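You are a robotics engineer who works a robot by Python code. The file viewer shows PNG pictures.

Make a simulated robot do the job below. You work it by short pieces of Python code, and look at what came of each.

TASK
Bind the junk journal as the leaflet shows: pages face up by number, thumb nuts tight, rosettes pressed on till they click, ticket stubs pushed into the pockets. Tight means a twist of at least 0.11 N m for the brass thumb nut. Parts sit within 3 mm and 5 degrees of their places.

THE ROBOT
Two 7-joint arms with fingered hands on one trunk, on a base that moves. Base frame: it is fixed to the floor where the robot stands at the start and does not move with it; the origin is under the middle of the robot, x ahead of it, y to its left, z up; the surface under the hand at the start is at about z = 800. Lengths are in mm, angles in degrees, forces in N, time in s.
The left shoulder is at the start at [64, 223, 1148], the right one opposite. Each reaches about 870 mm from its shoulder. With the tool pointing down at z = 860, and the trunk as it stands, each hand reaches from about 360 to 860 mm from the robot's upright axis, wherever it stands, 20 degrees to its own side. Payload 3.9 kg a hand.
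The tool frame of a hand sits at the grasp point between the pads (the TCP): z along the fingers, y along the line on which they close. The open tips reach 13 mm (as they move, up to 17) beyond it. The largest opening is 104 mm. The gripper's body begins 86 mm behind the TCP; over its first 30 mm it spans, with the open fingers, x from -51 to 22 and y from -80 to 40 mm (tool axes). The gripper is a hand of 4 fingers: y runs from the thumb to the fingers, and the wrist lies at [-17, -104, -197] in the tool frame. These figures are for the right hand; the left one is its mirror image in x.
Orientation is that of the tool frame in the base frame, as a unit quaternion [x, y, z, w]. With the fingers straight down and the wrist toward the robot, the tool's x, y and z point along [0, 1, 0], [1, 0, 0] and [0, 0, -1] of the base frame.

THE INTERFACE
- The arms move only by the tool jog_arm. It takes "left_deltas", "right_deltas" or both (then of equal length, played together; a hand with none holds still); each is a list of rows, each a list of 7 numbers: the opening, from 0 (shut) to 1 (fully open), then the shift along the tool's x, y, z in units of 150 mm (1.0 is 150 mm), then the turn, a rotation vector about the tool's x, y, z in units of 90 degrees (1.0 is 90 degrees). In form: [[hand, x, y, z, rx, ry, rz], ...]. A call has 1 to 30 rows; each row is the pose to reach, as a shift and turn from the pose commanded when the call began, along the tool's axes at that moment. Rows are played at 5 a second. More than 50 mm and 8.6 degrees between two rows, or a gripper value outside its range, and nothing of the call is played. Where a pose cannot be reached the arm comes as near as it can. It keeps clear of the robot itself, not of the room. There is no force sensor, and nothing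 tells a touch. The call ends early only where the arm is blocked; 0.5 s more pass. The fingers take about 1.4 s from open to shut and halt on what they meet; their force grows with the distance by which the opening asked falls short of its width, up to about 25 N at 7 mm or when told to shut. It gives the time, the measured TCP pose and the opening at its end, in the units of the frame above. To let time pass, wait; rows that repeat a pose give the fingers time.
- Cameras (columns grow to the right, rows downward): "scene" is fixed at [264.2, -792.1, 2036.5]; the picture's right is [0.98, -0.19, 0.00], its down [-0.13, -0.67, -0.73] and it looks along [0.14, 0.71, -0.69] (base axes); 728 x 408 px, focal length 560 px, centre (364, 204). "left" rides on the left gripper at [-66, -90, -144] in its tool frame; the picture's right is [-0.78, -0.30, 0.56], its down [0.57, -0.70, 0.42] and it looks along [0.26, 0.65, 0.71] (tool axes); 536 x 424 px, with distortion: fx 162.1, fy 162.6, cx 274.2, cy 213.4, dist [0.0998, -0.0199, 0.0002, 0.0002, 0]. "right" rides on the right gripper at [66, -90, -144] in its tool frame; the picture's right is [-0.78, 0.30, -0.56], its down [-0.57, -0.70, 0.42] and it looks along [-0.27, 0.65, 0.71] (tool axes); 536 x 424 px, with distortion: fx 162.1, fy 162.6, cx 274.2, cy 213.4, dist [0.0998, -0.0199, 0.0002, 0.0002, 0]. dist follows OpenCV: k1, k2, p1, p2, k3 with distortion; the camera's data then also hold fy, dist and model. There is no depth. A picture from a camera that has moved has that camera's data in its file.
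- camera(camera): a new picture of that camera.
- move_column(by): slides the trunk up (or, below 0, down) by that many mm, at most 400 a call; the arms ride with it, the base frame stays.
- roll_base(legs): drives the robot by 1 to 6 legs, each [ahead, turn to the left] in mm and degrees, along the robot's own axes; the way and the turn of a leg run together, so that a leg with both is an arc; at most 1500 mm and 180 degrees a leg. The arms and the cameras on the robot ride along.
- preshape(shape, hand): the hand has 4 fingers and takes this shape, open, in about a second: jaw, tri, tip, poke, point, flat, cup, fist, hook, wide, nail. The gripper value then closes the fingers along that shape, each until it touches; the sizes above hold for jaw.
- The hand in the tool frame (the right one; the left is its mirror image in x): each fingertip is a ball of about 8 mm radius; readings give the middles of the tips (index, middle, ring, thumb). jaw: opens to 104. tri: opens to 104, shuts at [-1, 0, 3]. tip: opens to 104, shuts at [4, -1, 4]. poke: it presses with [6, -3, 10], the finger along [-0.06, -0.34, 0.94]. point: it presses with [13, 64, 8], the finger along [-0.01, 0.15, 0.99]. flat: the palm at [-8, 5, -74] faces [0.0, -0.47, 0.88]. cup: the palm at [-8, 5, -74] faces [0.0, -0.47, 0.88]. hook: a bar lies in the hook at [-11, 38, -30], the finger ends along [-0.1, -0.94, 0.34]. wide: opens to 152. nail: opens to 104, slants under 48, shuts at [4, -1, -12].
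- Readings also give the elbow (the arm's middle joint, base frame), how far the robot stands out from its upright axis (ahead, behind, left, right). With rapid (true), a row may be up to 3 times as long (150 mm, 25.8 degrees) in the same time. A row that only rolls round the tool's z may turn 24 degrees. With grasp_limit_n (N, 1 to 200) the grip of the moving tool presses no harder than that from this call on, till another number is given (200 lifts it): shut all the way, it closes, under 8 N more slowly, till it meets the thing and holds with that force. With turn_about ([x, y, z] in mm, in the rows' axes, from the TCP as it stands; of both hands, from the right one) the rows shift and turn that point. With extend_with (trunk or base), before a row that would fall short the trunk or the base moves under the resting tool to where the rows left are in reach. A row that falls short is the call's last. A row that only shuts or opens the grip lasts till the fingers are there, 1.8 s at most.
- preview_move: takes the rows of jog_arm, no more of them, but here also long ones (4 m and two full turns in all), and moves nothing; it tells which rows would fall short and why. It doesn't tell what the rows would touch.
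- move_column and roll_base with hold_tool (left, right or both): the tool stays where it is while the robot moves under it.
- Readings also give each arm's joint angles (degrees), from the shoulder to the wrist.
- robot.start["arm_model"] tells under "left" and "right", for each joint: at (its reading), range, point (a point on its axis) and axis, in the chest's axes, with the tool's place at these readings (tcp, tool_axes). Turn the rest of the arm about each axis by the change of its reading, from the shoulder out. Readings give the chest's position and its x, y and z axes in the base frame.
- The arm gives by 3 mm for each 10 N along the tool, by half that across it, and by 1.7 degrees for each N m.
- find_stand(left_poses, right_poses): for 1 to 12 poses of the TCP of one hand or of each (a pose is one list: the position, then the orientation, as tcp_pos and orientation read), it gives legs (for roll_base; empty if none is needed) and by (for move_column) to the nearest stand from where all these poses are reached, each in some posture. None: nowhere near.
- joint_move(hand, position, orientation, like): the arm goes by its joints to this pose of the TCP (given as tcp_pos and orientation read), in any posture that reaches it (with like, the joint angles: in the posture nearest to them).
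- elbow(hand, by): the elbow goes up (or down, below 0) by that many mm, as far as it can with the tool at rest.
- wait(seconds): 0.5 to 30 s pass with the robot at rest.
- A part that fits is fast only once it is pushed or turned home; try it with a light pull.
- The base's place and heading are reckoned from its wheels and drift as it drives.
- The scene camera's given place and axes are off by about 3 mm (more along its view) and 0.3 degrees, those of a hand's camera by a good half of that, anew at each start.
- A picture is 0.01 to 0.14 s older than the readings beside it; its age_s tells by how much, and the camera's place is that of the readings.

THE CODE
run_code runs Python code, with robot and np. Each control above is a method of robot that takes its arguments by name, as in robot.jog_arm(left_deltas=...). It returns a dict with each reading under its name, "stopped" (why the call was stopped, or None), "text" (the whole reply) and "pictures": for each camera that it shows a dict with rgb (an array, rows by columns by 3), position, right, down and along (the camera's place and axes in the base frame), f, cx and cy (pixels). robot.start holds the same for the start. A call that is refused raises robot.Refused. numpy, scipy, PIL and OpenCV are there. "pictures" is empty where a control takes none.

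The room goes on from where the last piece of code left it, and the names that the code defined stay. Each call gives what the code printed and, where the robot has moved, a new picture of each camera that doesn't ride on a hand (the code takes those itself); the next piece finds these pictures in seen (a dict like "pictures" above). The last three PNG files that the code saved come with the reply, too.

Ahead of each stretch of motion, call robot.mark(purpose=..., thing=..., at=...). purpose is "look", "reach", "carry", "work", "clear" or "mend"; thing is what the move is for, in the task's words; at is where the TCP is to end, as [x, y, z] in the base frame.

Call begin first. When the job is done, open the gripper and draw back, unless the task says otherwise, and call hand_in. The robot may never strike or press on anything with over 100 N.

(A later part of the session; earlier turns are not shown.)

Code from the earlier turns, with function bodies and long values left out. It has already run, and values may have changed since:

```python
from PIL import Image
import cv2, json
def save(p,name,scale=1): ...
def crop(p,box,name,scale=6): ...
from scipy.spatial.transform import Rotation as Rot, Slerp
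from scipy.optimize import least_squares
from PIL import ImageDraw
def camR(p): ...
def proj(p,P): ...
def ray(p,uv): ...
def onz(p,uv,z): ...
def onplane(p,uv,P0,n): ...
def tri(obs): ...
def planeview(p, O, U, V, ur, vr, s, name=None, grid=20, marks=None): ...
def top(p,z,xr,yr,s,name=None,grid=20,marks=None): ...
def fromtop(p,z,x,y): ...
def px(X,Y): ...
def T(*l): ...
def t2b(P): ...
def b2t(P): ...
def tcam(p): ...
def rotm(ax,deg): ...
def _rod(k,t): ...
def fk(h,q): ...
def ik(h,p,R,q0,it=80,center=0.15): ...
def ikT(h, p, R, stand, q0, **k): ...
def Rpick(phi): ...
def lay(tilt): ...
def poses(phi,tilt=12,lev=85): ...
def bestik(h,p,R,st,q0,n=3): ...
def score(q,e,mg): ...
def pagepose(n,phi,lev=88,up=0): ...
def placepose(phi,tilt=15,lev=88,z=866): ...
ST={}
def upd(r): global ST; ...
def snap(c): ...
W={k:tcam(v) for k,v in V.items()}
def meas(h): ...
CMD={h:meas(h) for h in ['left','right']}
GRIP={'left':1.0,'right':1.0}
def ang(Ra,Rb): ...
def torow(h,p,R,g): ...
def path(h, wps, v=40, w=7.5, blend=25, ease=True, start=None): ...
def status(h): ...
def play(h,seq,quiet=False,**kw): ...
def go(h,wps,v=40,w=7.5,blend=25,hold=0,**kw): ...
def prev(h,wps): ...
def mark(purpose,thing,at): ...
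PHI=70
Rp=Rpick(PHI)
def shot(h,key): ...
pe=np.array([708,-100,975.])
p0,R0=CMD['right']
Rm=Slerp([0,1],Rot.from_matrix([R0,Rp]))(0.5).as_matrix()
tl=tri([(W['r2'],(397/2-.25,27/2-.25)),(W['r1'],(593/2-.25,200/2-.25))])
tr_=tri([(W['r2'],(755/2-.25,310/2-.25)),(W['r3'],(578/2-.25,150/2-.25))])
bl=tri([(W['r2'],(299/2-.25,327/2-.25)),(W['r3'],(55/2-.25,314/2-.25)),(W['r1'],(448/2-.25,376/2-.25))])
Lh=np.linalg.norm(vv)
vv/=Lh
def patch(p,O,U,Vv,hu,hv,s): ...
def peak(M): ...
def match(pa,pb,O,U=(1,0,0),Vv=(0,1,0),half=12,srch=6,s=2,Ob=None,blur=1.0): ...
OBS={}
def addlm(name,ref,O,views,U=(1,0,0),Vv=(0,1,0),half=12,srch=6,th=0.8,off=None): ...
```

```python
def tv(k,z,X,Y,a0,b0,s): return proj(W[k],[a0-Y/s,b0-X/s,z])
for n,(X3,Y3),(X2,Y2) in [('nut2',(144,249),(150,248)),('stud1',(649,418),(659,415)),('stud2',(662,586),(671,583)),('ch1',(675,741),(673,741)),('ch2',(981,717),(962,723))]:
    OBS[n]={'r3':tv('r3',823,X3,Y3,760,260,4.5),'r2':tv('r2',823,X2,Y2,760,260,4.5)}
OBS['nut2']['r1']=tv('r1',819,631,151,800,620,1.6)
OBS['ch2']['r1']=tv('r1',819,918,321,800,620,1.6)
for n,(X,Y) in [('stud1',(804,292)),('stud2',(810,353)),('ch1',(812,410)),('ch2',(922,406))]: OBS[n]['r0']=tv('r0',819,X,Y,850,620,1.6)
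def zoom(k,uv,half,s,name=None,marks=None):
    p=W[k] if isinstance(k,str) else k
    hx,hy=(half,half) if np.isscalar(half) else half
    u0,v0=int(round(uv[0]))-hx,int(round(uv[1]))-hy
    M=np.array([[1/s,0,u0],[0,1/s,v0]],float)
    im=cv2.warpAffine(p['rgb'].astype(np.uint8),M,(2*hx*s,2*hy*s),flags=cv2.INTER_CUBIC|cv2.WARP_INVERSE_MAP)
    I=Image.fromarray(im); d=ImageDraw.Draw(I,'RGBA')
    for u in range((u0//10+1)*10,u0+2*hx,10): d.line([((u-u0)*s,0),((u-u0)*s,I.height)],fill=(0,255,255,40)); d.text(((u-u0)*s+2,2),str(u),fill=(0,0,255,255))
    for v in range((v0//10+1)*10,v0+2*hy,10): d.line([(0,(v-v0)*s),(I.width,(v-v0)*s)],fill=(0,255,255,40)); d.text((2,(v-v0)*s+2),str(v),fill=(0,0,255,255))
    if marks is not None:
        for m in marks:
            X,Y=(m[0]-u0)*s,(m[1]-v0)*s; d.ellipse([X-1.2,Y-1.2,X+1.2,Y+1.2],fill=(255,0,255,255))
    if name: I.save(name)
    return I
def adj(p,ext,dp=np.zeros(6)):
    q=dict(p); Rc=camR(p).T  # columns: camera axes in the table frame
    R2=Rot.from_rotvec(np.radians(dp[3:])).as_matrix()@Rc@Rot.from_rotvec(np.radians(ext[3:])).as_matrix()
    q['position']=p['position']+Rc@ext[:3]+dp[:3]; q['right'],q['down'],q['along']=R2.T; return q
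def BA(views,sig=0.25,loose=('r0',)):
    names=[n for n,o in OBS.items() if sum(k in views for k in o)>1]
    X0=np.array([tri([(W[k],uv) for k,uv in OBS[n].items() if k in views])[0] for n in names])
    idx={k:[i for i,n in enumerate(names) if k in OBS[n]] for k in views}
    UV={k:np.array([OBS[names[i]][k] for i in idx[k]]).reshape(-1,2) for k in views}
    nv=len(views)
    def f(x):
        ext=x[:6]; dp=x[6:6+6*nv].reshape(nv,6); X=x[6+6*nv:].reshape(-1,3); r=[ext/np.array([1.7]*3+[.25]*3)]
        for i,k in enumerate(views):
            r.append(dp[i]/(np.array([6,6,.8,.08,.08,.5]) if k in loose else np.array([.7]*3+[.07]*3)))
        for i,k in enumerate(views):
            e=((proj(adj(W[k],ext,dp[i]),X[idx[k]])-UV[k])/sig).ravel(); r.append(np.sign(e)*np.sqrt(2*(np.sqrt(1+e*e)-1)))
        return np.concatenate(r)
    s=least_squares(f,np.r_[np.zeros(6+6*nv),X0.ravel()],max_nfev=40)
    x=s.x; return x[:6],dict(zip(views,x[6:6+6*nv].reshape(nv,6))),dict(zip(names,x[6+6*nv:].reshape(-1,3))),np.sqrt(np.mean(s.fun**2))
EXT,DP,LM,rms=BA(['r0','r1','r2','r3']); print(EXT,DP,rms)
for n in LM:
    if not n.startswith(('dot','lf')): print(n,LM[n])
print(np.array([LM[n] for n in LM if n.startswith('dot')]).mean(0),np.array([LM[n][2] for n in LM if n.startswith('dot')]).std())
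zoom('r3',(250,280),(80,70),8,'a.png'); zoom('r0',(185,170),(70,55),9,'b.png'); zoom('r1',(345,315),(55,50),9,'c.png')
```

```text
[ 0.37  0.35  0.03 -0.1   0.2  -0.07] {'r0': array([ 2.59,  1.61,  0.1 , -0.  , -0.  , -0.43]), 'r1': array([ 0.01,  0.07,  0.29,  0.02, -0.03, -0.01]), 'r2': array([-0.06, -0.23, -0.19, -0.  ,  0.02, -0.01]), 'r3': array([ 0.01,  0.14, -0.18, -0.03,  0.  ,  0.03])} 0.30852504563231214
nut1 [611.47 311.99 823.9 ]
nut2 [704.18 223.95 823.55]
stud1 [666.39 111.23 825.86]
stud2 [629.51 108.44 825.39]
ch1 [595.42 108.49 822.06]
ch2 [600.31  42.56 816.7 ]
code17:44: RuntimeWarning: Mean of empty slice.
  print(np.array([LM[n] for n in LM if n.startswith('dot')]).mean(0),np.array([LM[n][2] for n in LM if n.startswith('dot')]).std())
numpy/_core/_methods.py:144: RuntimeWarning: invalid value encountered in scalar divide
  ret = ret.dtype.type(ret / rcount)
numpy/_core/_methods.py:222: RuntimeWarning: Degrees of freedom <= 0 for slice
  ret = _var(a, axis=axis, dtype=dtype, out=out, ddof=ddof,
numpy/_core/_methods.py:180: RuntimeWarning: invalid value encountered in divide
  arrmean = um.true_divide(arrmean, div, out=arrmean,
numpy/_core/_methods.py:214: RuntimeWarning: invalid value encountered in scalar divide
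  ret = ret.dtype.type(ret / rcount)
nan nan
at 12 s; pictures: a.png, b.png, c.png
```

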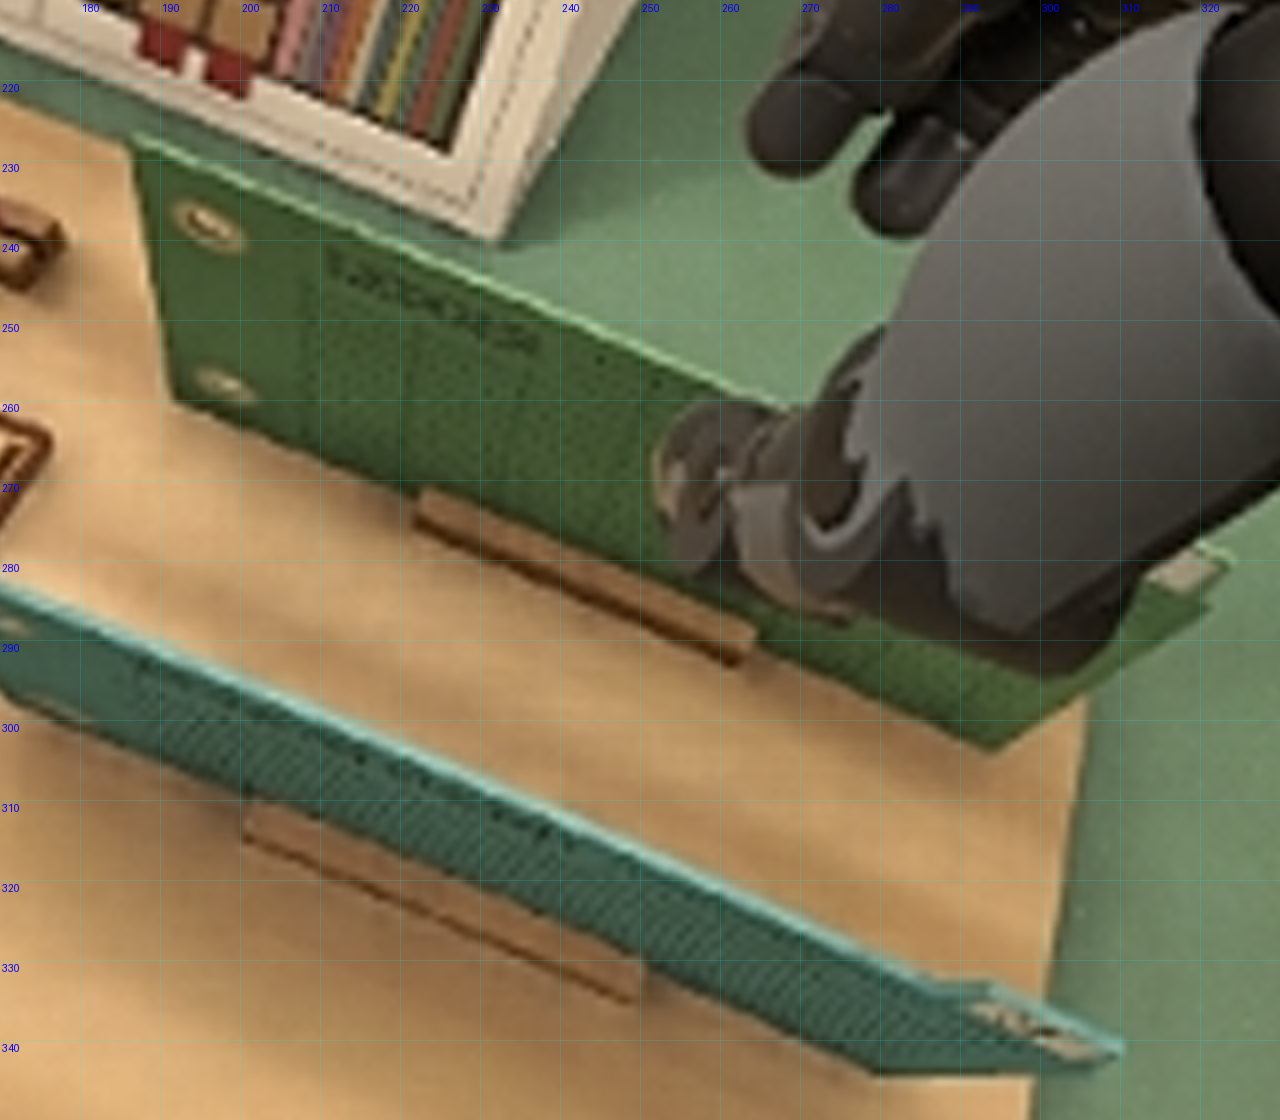

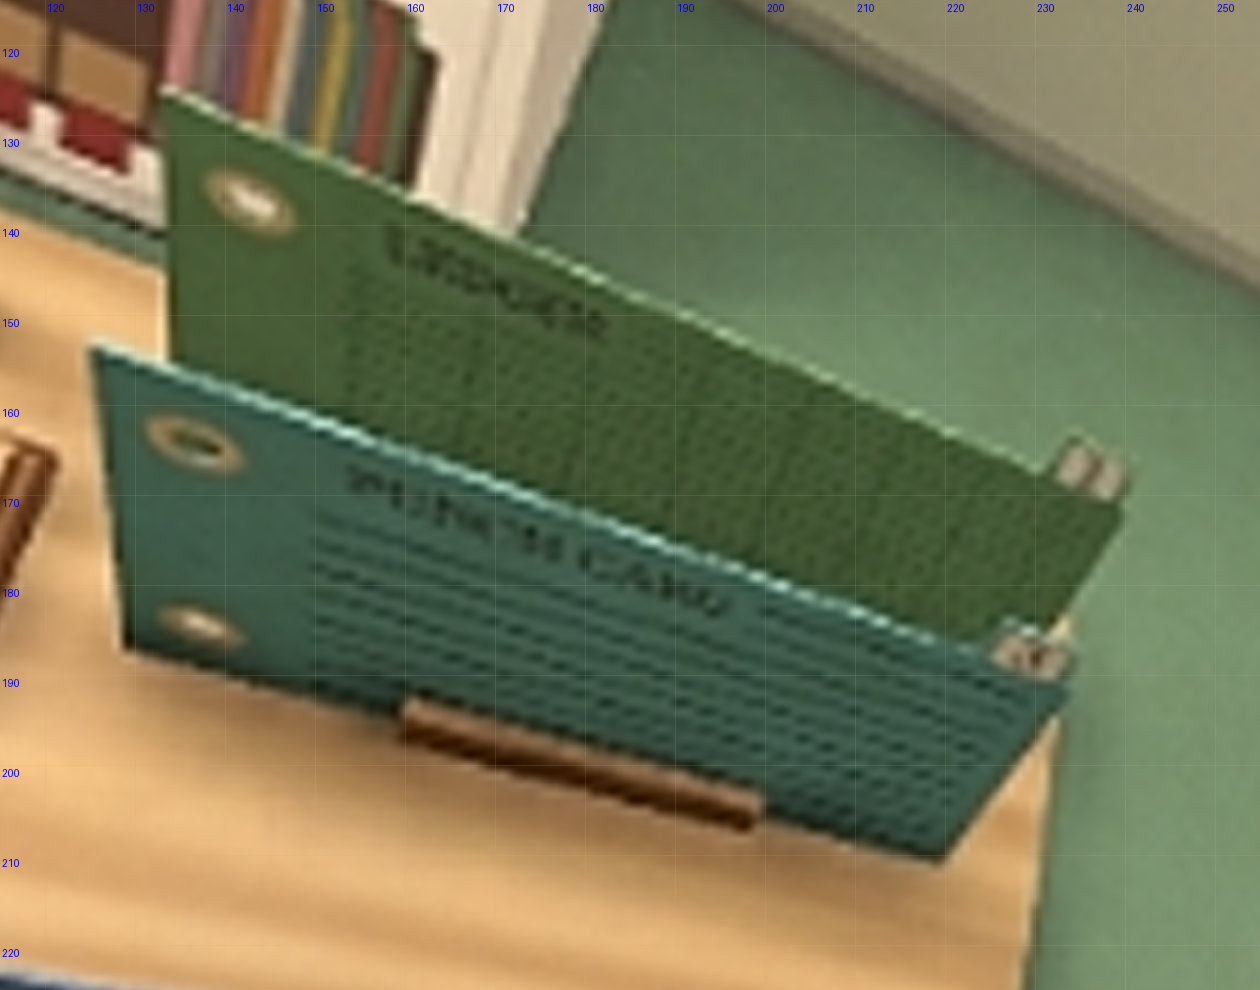

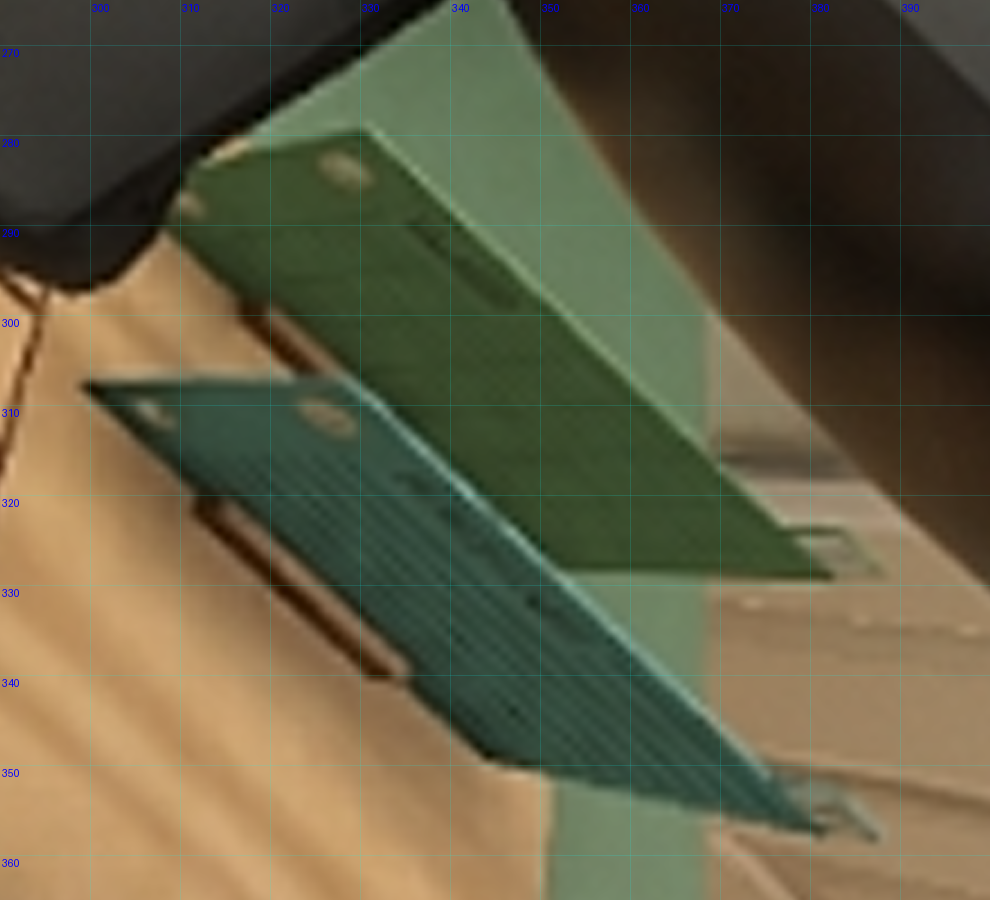

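```python
for n in [n for n in OBS if n.startswith('dot')]: del OBS[n]
for i in range(14):
    for j in range(9):
        if (i+j)%2==0:
            uv=proj(W['r1'],[477.8-j*9.72,250.3-i*11.68,840]); 
            addlm('dot%d_%d'%(i,j),'r1',onz(W['r1'],uv,832),['r2'],half=4,srch=4.5)
def Z(X,Y,c,h,s): return np.array([c[0]-h[0]+X/s,c[1]-h[1]+Y/s])
z3=lambda X,Y:Z(X,Y,(250,280),(80,70),8); z0=lambda X,Y:Z(X,Y,(185,170),(70,55),9); z1=lambda X,Y:Z(X,Y,(345,315),(55,50),9)
OBS['g_h1']={'r3':z3(209,226),'r0':z0(251,202),'r1':z1(346,169)}
OBS['g_h2']={'r3':z3(224,385),'r1':z1(186,206)}
OBS['g_tl']={'r3':z3(131,145),'r0':z0(161,95),'r1':z1(362,129)}
OBS['g_tr']={'r3':z3(1212,604),'r0':z0(1125,512),'r1':z1(838,579)}
OBS['t_tr']={'r3':z3(1088,1074),'r0':z0(1072,690),'r1':z1(832,836)}
OBS['t_br']={'r3':z3(872,1076),'r0':z0(943,864),'r1':z1(490,764)}
OBS['t_bl']={'r0':z0(124,650),'r1':z1(80,386)}
OBS['t_tl']={'r0':z0(90,353),'r1':z1(343,380)}
OBS['t_h1']={'r0':z0(195,443),'r1':z1(326,416)}
OBS['t_h2']={'r0':z0(200,627),'r1':z1(153,413)}
EXT,DP,LM,rms=BA(['r0','r1','r2','r3']); print(EXT,DP,rms)
for n in LM:
    if not n.startswith(('dot','lf')): print(n,LM[n])
D=np.array([LM[n] for n in LM if n.startswith('dot')]); print(len(D),D.mean(0),D[:,2].std())
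A3=adj(W['r3'],EXT,DP['r3'])
for X,Y in [(173,400),(991,753)]: print(onz(A3,z3(X,Y),LM['t_br'][2]))
```

```text
[ 0.28  0.32  0.04 -0.18  0.21 -0.06] {'r0': array([ 2.82,  1.16,  0.14,  0.02,  0.01, -0.37]), 'r1': array([-0.07,  0.09,  0.32,  0.04, -0.03, -0.02]), 'r2': array([ 0.04, -0.28, -0.36, -0.01,  0.01, -0.  ]), 'r3': array([-0.01,  0.17, -0.06, -0.05,  0.01,  0.03])} 0.3444304488279004
nut1 [611.4  311.93 823.21]
nut2 [703.89 223.65 823.35]
stud1 [666.04 110.91 825.93]
stud2 [629.19 108.17 825.46]
ch1 [595.11 108.2  822.25]
ch2 [599.92  42.31 816.84]
g_h1 [713.15  -0.89 896.29]
g_h2 [708.64  -1.14 832.09]
g_tl [714.36  12.57 913.3 ]
g_tr [ 713.46 -190.41  914.53]
t_tr [ 645.92 -177.95  916.48]
t_br [ 645.97 -177.72  814.54]
t_bl [647.49   3.76 812.84]
t_tl [647.99   3.98 913.39]
t_h1 [647.87  -9.78 896.68]
t_h2 [647.63  -9.49 831.31]
19 [467.54 180.1  830.28] 0.10697979344289389
[707.48  11.68 814.54]
[ 705.95 -188.88  814.54]
at 12 s; pictures: none, as the robot has not moved
```

```python
def cam(k): return adj(W[k],EXT,DP.get(k,np.zeros(6)))
YAW=rotm([0,0,1],-0.4)
Rp=YAW@Rpick(PHI)
def grip(h,g,n=1,**kw):
    p,R=CMD[h]; r=play(h,[(p,R,g)]*n,**kw); print(ST[h+'_fingertips']); return r
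go('right',[([709.5,-101,901],Rp,0.28)],v=30)
shot('right','r4')
grip('right',0)
shot('right','r5')
save(W['r4'],'a.png',2); save(W['r5'],'b.png',2)
```

```text
TEXT: ["right joints allow a turn about the tool's z of: [160.0, 0.0]"]
right tcp [ 708.27 -100.16  900.5 ] meas-cmd [-1.23  0.84 -0.5 ] rot [ 0.   -0.05  0.35] gap 28.7 q [  38.   93.  -54.   92.  -77.   32. -159.] chest z 1147.3 t 12.8
TEXT: ["right joints allow a turn about the tool's z of: [160.0, 0.0]"]
right tcp [ 707.44 -102.19  901.6 ] meas-cmd [-2.06 -1.19  0.6 ] rot [-0.   -0.08  0.51] gap 0.0 q [  38.   93.  -54.   92.  -77.   31. -160.] chest z 1147.3 t 15.2
[[7.1, 4.4, 4.9], [-11.1, 5.1, 3.1], [-30.4, 5.9, 1.0], [0.2, -6.9, 1.7]]
at 15 s; pictures: scene, a.png, b.png
```

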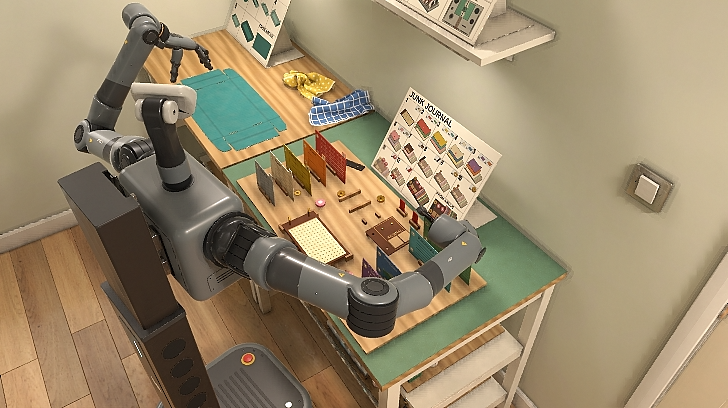

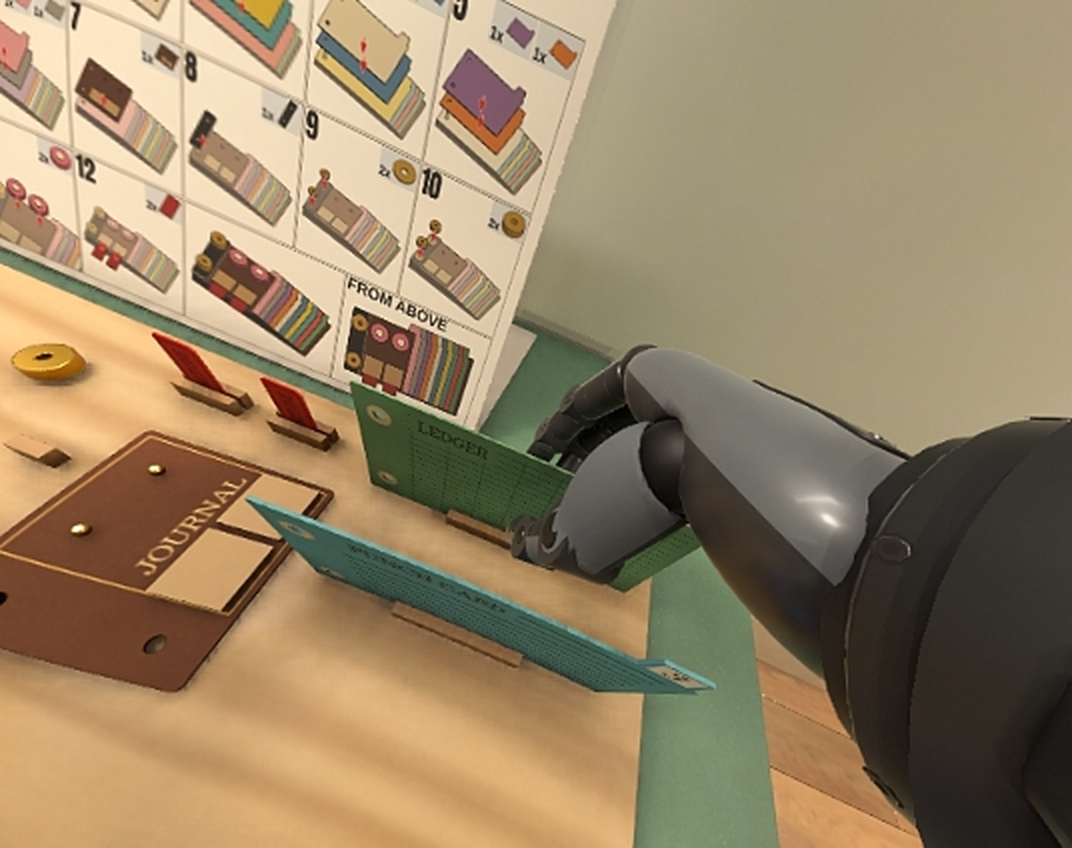

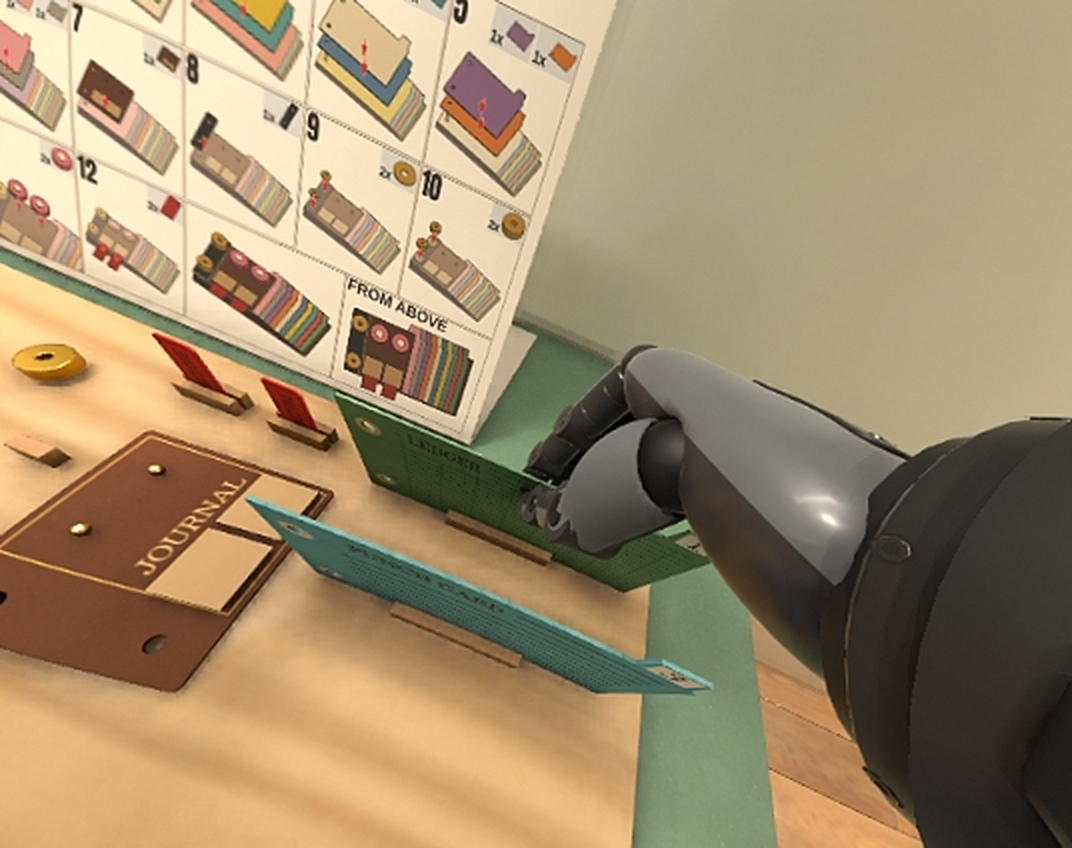

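```python
RRACK=YAW@np.array([[0,0,1],[0,1,0],[-1,0,0.]]).T   # page axes (top, spine, face) when standing
def inhand(Po,Rpg,p,R): return R.T@(np.asarray(Po,float)-p),R.T@Rpg
def toolfor(Po,Rpg,H):
    R=Rpg@H[1].T; return np.asarray(Po,float)-R@H[0],R
HP=inhand([707.5,-1,864],RRACK,np.array([708,-101,901]),Rp)
POST=np.array([439,273.5,863.])
def Rlay(t): return YAW@rotm([1,0,0],-t)
pv,Rv=toolfor(POST+[0,-50,32],Rlay(15),HP); print(pv)
pf,_=toolfor(POST+[0,0,-12],Rlay(15),HP)
mark('carry','page 1 (green)',pf)
p0=CMD['right'][0]
Rmid=Slerp([0,1],Rot.from_matrix([Rp,Rv]))(0.25).as_matrix()
wp=[(p0+[0,0,75],Rp,0),([670,20,1035],Rmid,0),(pv,Rv,0)]
seq=path('right',wp,v=38,w=7)
def pagecorners(p,R,H,L):
    C=np.array([[50,13,0],[-50,13,0],[-50,13-L,0],[50,13-L,0]],float)
    return (R@(H[1]@C.T+H[0][:,None])).T+p
for s in seq[::2]: print(s[0],pagecorners(s[0],s[1],HP,202)[1:3].round().tolist())
prev('right',seq[:30])
```

```text
[475.32 126.35 919.72]
[ 709.5  -101.    922.67] [[709.0, 12.0, 836.0], [708.0, -190.0, 836.0]]
[702.7  -80.16 986.14] [[697.0, 32.0, 898.0], [694.0, -170.0, 900.0]]
[ 682.36  -17.87 1016.53] [[662.0, 93.0, 929.0], [655.0, -109.0, 937.0]]
[ 653.74   28.88 1025.37] [[618.0, 138.0, 941.0], [607.0, -63.0, 956.0]]
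[ 615.78   49.62 1002.89] [[564.0, 157.0, 925.0], [552.0, -43.0, 949.0]]
[577.82  70.36 980.42] [[513.0, 178.0, 913.0], [501.0, -21.0, 945.0]]
[539.86  91.09 957.94] [[464.0, 199.0, 903.0], [455.0, 1.0, 944.0]]
[501.9  111.83 935.46] [[419.0, 221.0, 896.0], [414.0, 25.0, 944.0]]
[475.32 126.35 919.72] [[389.0, 236.0, 892.0], [388.0, 41.0, 944.0]]
every row is in reach
right fingertips at the last pose, as now bent (base frame): [[387.0, 303.0, 913.0], [388.0, 285.0, 917.0], [390.0, 267.0, 922.0], [388.0, 299.0, 926.0]]
at 15 s; pictures: scene
```

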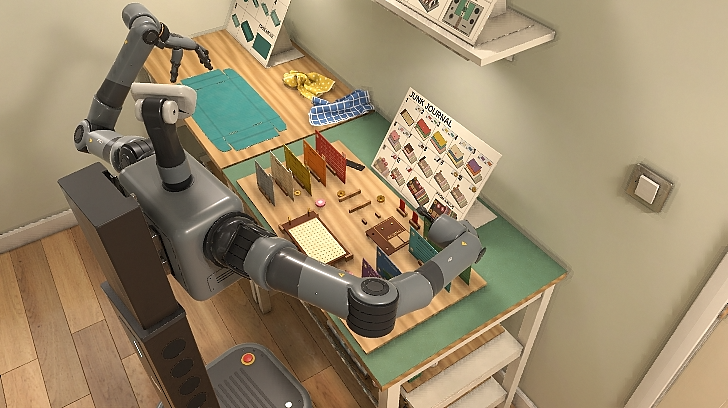

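```python
def play(h,seq,quiet=False,**kw):
    for i in range(0,len(seq),30):
        part=seq[i:i+30]
        r=upd(robot.jog_arm(**{h+'_deltas':[torow(h,*s) for s in part]},**kw))
        CMD[h]=(part[-1][0],part[-1][1]); GRIP[h]=part[-1][2]
        extra=[l for l in r['text'].split('\n') if not l.startswith(('clock','left_','right_','trunk travel','robot x','stands out','chest ')) and 'joints allow' not in l]
        if extra: print('TEXT:',extra)
        if r['stopped']:
            status(h); CMD[h]=meas(h); raise RuntimeError('stopped: '+str(r['stopped']))
    p,R=meas(h); ERR[h].append(np.r_[p-CMD[h][0],np.degrees(Rot.from_matrix(R@CMD[h][1].T).as_rotvec())])
    if not quiet: status(h)
    return r
ERR={'left':[],'right':[]}
wp=[(p0+[0,0,85],Rp,0),([670,20,1045],Rmid,0),(pv,Rv,0)]
go('right',wp,v=38,w=7)
shot('right','r6'); print(ST['right_fingertips'])
save(W['r6'],'a.png',2)
```

```text
right tcp [475.1  125.31 919.7 ] meas-cmd [-0.22 -1.04 -0.02] rot [ 0.22 -0.19 -0.07] gap 0.0 q [  59.   54.  -69.   80.  -60.  105. -105.] chest z 1147.8 t 19.5
[[7.4, 5.2, 4.2], [-11.0, 4.3, 3.3], [-30.3, 2.3, 0.4], [0.6, -7.1, 2.3]]
at 20 s; pictures: scene, a.png
```

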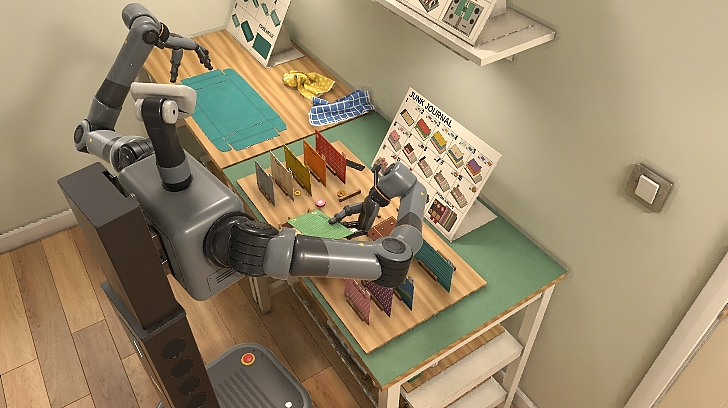

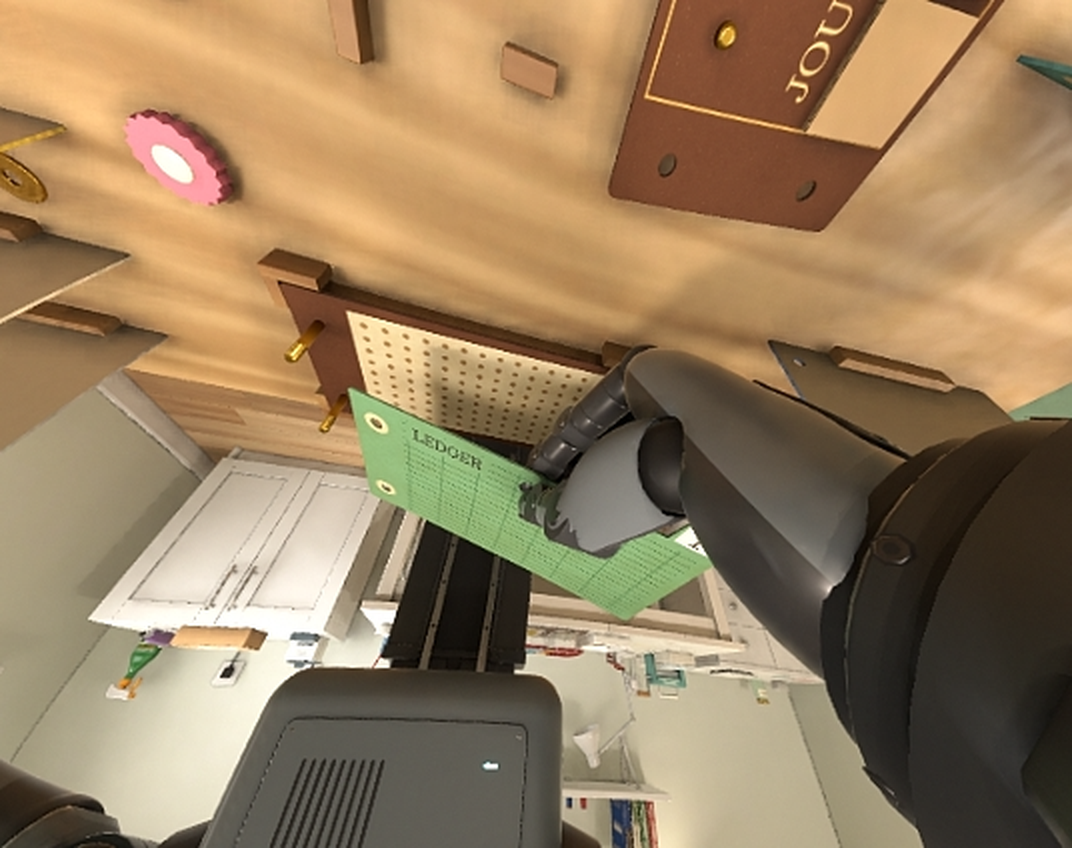

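```python
zoom('r6',(175,205),(45,55),12,'a.png')
zoom('r6',(265,255),(100,65),6,'b.png')
zoom('r1',(135,350),(50,45),12,'c.png')
```

```text
at 20 s; pictures: a.png, b.png, c.png
```

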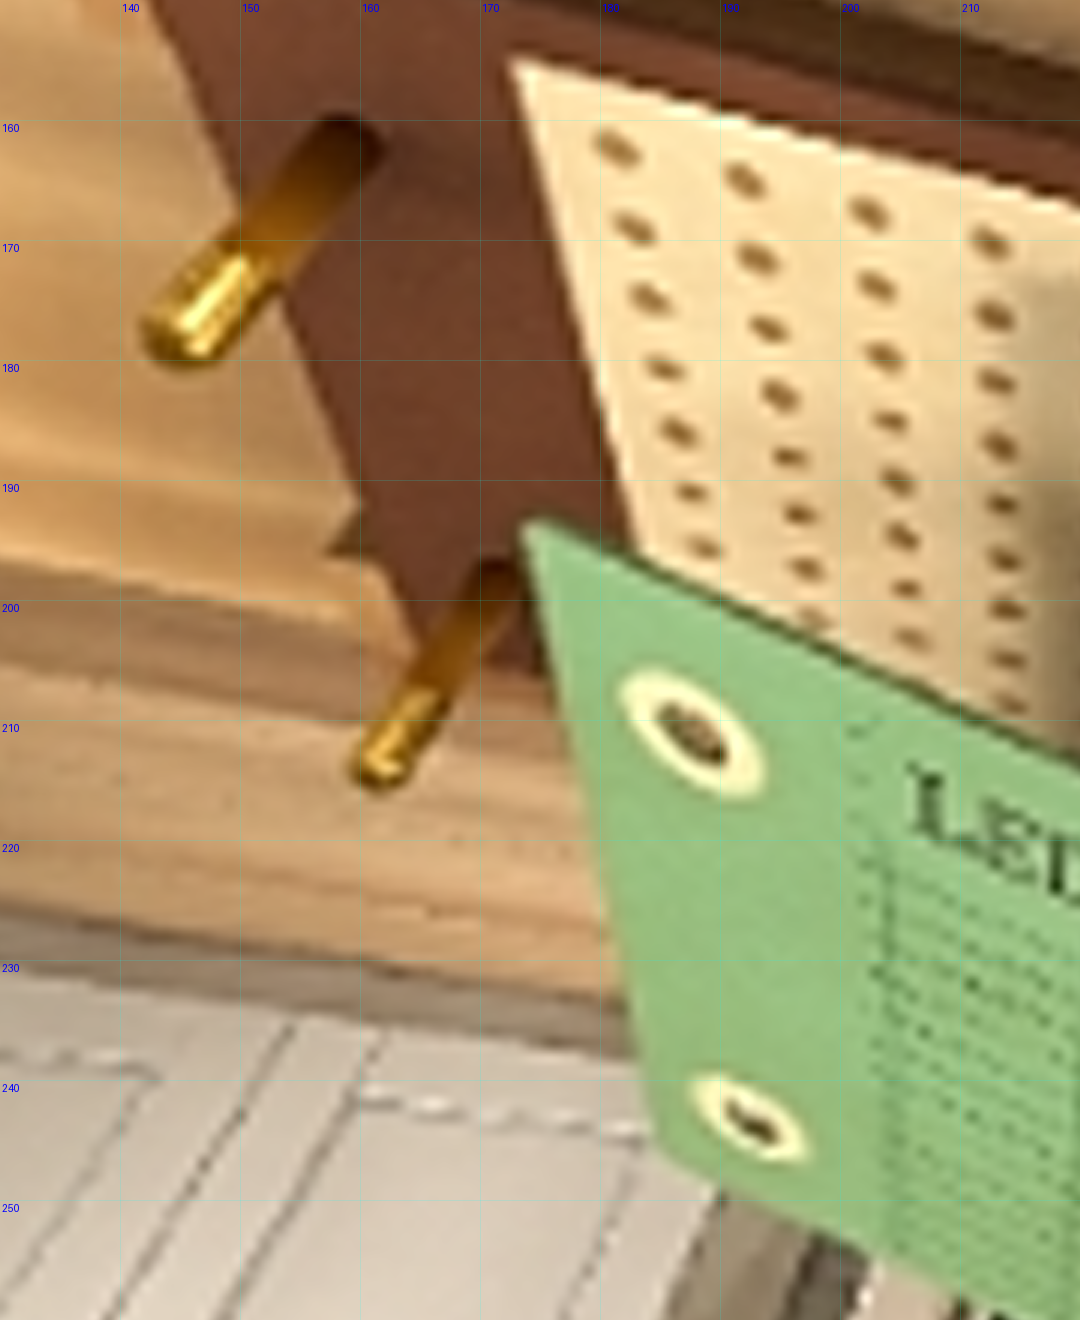

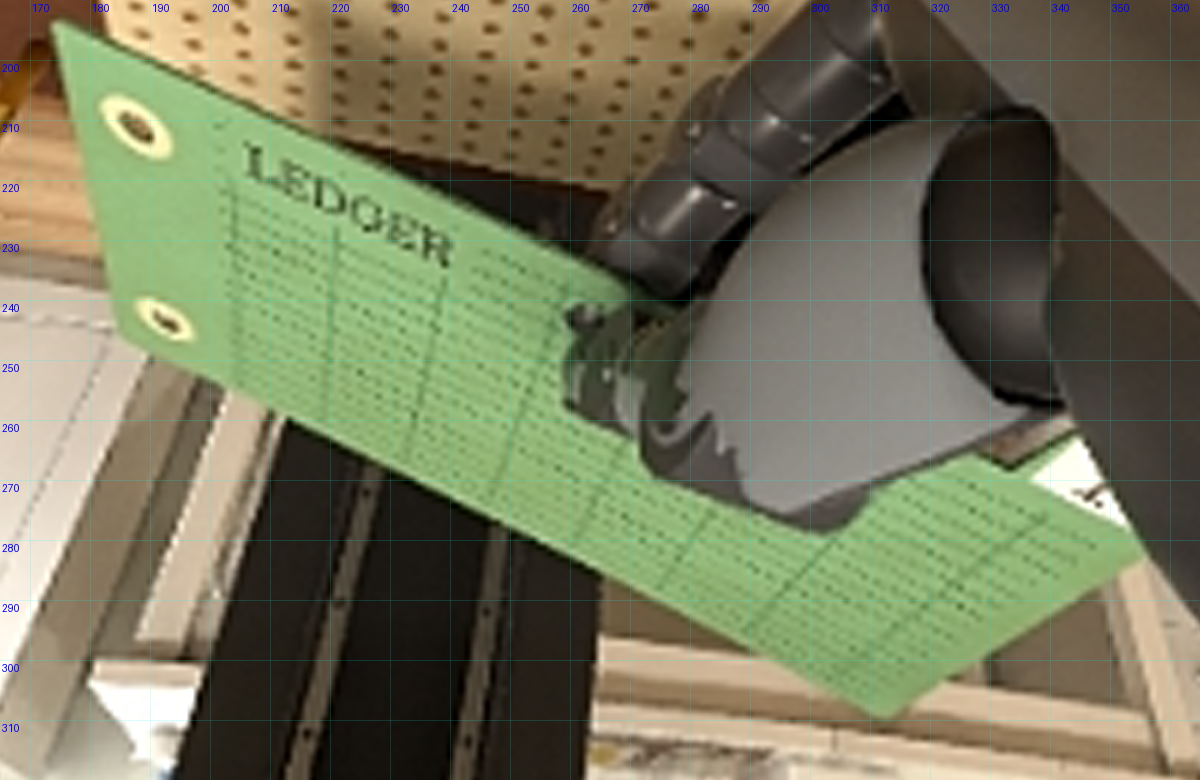

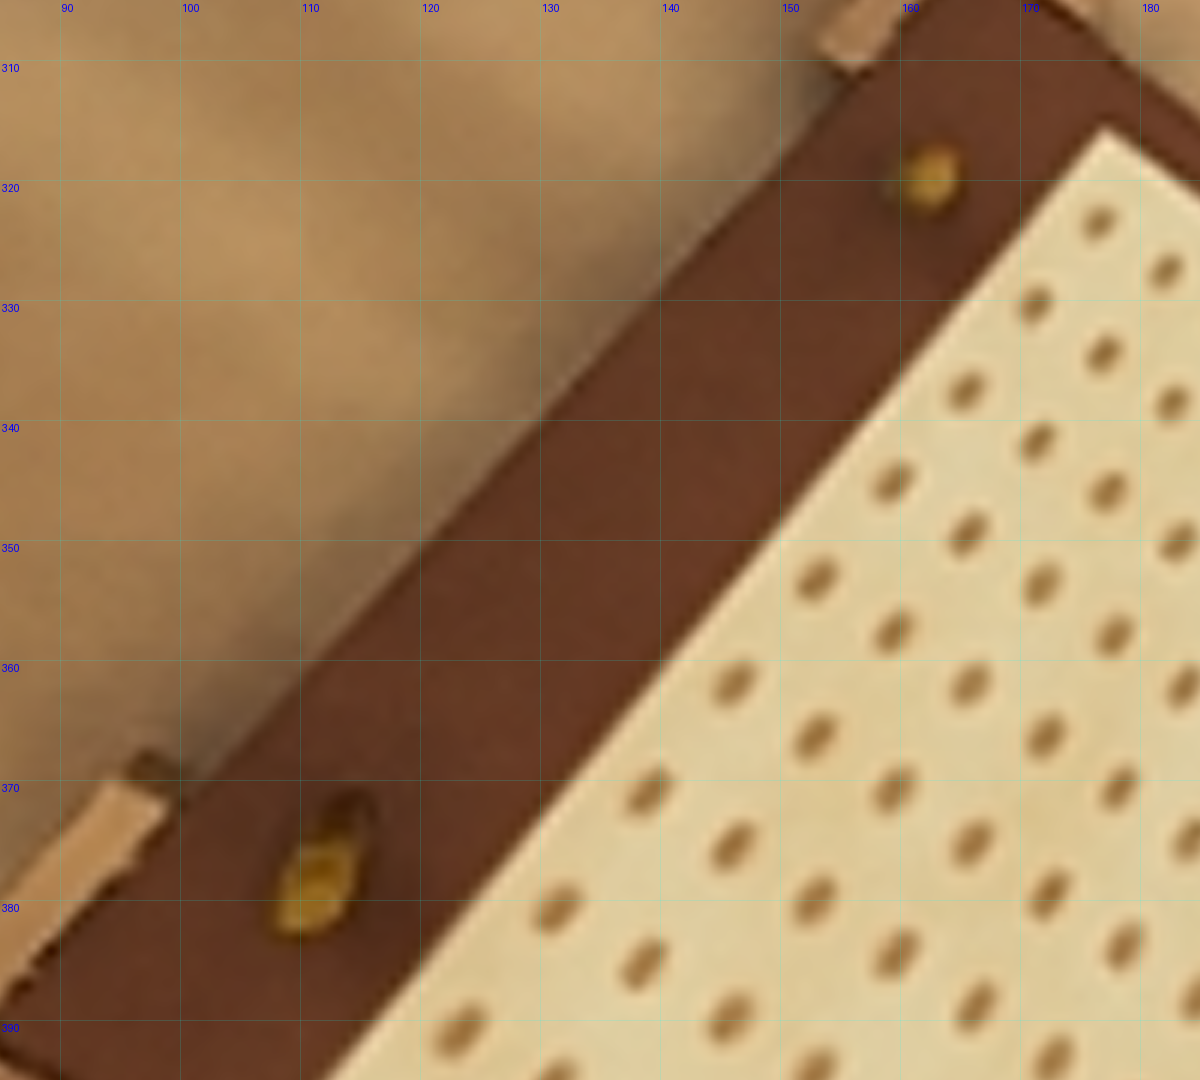

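```python
from scipy.ndimage import map_coordinates
def samp(p,uv):
    im=p.setdefault('_f',None)
    if im is None:
        from scipy.ndimage import spline_filter
        im=p['_f']=[spline_filter(p['rgb'][...,c].astype(float),3) for c in range(3)]
    return np.stack([map_coordinates(im[c],[uv[...,1],uv[...,0]],order=3,prefilter=False,mode='mirror') for c in range(3)],-1)
def findedge(p,uv,n,rng=2.5,minc=18):
    # strongest colour step along the pixel normal n
    t=np.arange(-rng-1,rng+1.001,0.1)
    tg=np.array([-n[1],n[0]])
    pr=np.mean([samp(p,uv+t[:,None]*n+k*tg) for k in(-0.7,0,0.7)],0)
    g=np.linalg.norm(pr[10:]-pr[:-10],axis=1); tt=t[5:-5]
    g=g*np.exp(-(tt/(2*rng))**2)
    i=np.argmax(g)
    if i<3 or i>len(g)-4 or g[i]<minc: return None
    return uv+tt[i]*n,g[i]
def handmask(p):
    return HANDM
HANDM=np.zeros((424,536),np.uint8)
cv2.fillPoly(HANDM,[np.array([(255,238),(259,222),(280,195),(305,178),(320,168),(380,185),(536,200),(536,424),(440,424),(405,355),(352,290),(340,270),(312,281),(295,283),(268,273),(254,260)],np.int32)],1)
def pagemodel(L,H=100,m=13,sp=65,rr=7):
    E=[]
    for x in np.arange(-H/2+4,H/2-3,4): E.append(('left',[x,m,0],[1,0,0])); E.append(('right',[x,m-L,0],[1,0,0]))
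    for y in np.arange(m-4,m-L+3,-5):
        E.append(('bot',[-H/2,y,0],[0,1,0]))
        if y>m-L+32: E.append(('top',[H/2,y,0],[0,1,0]))
    for sx in(1,-1):
        for t in np.radians(np.arange(0,360,15)): E.append(('ring%d'%sx,[sx*sp/2+rr*np.cos(t),rr*np.sin(t),0],[-np.sin(t),np.cos(t),0]))
    return [e[0] for e in E],np.array([e[1] for e in E],float),np.array([e[2] for e in E],float)
def getedges(p,Po,Rg,P,Tn,rng,mask=True):
    X=P@Rg.T+Po; uv=proj(p,X); d=proj(p,X+0.1*Tn@Rg.T)-uv; d/=np.linalg.norm(d,axis=1)[:,None]+1e-12
    N=np.stack([-d[:,1],d[:,0]],1); I=[];U=[]
    for i in range(len(P)):
        u,v=uv[i]
        if not(4<u<p['rgb'].shape[1]-5 and 4<v<p['rgb'].shape[0]-5): continue
        if mask and HANDM[int(v),int(u)]: continue
        f=findedge(p,uv[i],N[i],rng[i] if not np.isscalar(rng) else rng)
        if f: I.append(i);U.append(f[0])
    I=np.array(I); return I,np.array(U),N[I]
def pnp(p,Po,Rg,P,UV):
    def f(x): return (proj(p,np.asarray(P,float)@(Rot.from_rotvec(x[3:]/100).as_matrix()@Rg).T+Po+x[:3])-UV).ravel()
    s=least_squares(f,np.zeros(6)); x=s.x
    return Po+x[:3],Rot.from_rotvec(x[3:]/100).as_matrix()@Rg,s.fun
def fitpage(p,Po,Rg,L,dims=None,free=(),its=(2.5,1.5,1.2),verbose=True,skip=()):
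    D=dict(L=L,H=100,m=13,sp=65,rr=7); D.update(dims or {})
    nm,P,Tn=pagemodel(**D); nm=np.array(nm); keep=~np.isin(nm,skip); nm,P,Tn=nm[keep],P[keep],Tn[keep]
    dP={k:np.zeros_like(P) for k in D}
    dP['L'][nm=='right',1]=-1; dP['H'][nm=='top',0]=.5; dP['H'][nm=='bot',0]=-.5; dP['m'][(nm=='left')|(nm=='right'),1]=1
    for sx in(1,-1):
        k=nm=='ring%d'%sx; dP['sp'][k,0]=sx/2; dP['rr'][k]=(P[k]-[sx*D['sp']/2,0,0])/D['rr']
    for rng in its:
        I,U,N=getedges(p,Po,Rg,P,Tn,np.where(np.char.startswith(nm,'ring'),min(rng,1.0),rng))
        def f(x):
            PP=P+sum(dP[k]*x[6+j] for j,k in enumerate(free))
            return ((proj(p,PP[I]@(Rot.from_rotvec(x[3:6]/100).as_matrix()@Rg).T+Po+x[:3])-U)*N).sum(1)
        s=least_squares(f,np.zeros(6+len(free)),loss='cauchy',f_scale=0.25); x=s.x
        Po=Po+x[:3]; Rg=Rot.from_rotvec(x[3:6]/100).as_matrix()@Rg
        P=P+sum(dP[k]*x[6+j] for j,k in enumerate(free))
        for j,k in enumerate(free): D[k]+=x[6+j]
    if verbose: print('fit',Po,{k:round(float(D[k]),2) for k in free},{str(k):(int((nm[I]==k).sum()),round(float(np.median(np.abs(s.fun[nm[I]==k]))),2)) for k in sorted(set(nm[I]))})
    return Po,Rg,D,proj(p,P@Rg.T+Po)
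c6=cam('r6'); Po=c6['tcp']+c6['R']@HP[0]; Rg=c6['R']@HP[1]
z6=lambda X,Y:Z(X,Y,(175,205),(45,55),12); z6b=lambda X,Y:Z(X,Y,(265,255),(100,65),6)
Po,Rg,res=pnp(c6,Po,Rg,[[32.5,0,0],[-32.5,0,0],[50,13,0],[-50,13,0],[-50,-189,0]],np.array([z6(692,734),z6(750,1119),z6(520,520),z6(660,1150),z6b(886,722)])); print(Po,res)
Po,Rg,D,mk=fitpage(c6,Po,Rg,202,free=('H','m','sp','rr'))
Hn=inhand(Po,Rg,c6['tcp'],c6['R']); print(Hn[0],HP[0],np.degrees(Rot.from_matrix(HP[1].T@Hn[1]).as_rotvec()))
zoom('r6',(265,255),(100,65),6,'a.png',mk)
planeview(c6,Po,Rg[:,1],Rg[:,0],(20,-40),(55,-55),10,'b.png',5)
c1=cam('r1'); zz1=lambda X,Y:Z(X,Y,(135,350),(50,45),12)
print(tri([(c6,z6(178,335)),(c1,zz1(936,177))]),tri([(c6,z6(378,770)),(c1,zz1(310,900))]))
print(onz(c6,z6(352,143),830.3),onz(c6,z6(497,578),830.3))
```

```text
[434.56 221.66 893.66] [-0.45 -0.38 -0.39 -0.33  0.5   0.6   0.01 -0.06  0.26  0.03]
fit [435.63 220.7  894.59] {'H': 104.04, 'm': 13.92, 'sp': 64.95, 'rr': 6.92} {'bot': (39, 0.1), 'left': (24, 0.09), 'right': (21, 0.1), 'ring-1': (23, 0.11), 'ring1': (23, 0.05), 'top': (18, 0.4)}
[78.57 -0.09 71.51] [81.31 -1.2  68.97] [-4.07  5.4   1.9 ]
(array([472.64, 272.92, 861.42]), [array([0.4, 0.4]), array([-0.4, -0.9])]) (array([405.78, 272.71, 862.08]), [array([0.3, 0.2]), array([-0.2, -0.3])])
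[472.82 272.45 830.3 ] [405.91 273.25 830.3 ]
at 20 s; pictures: a.png, b.png
```

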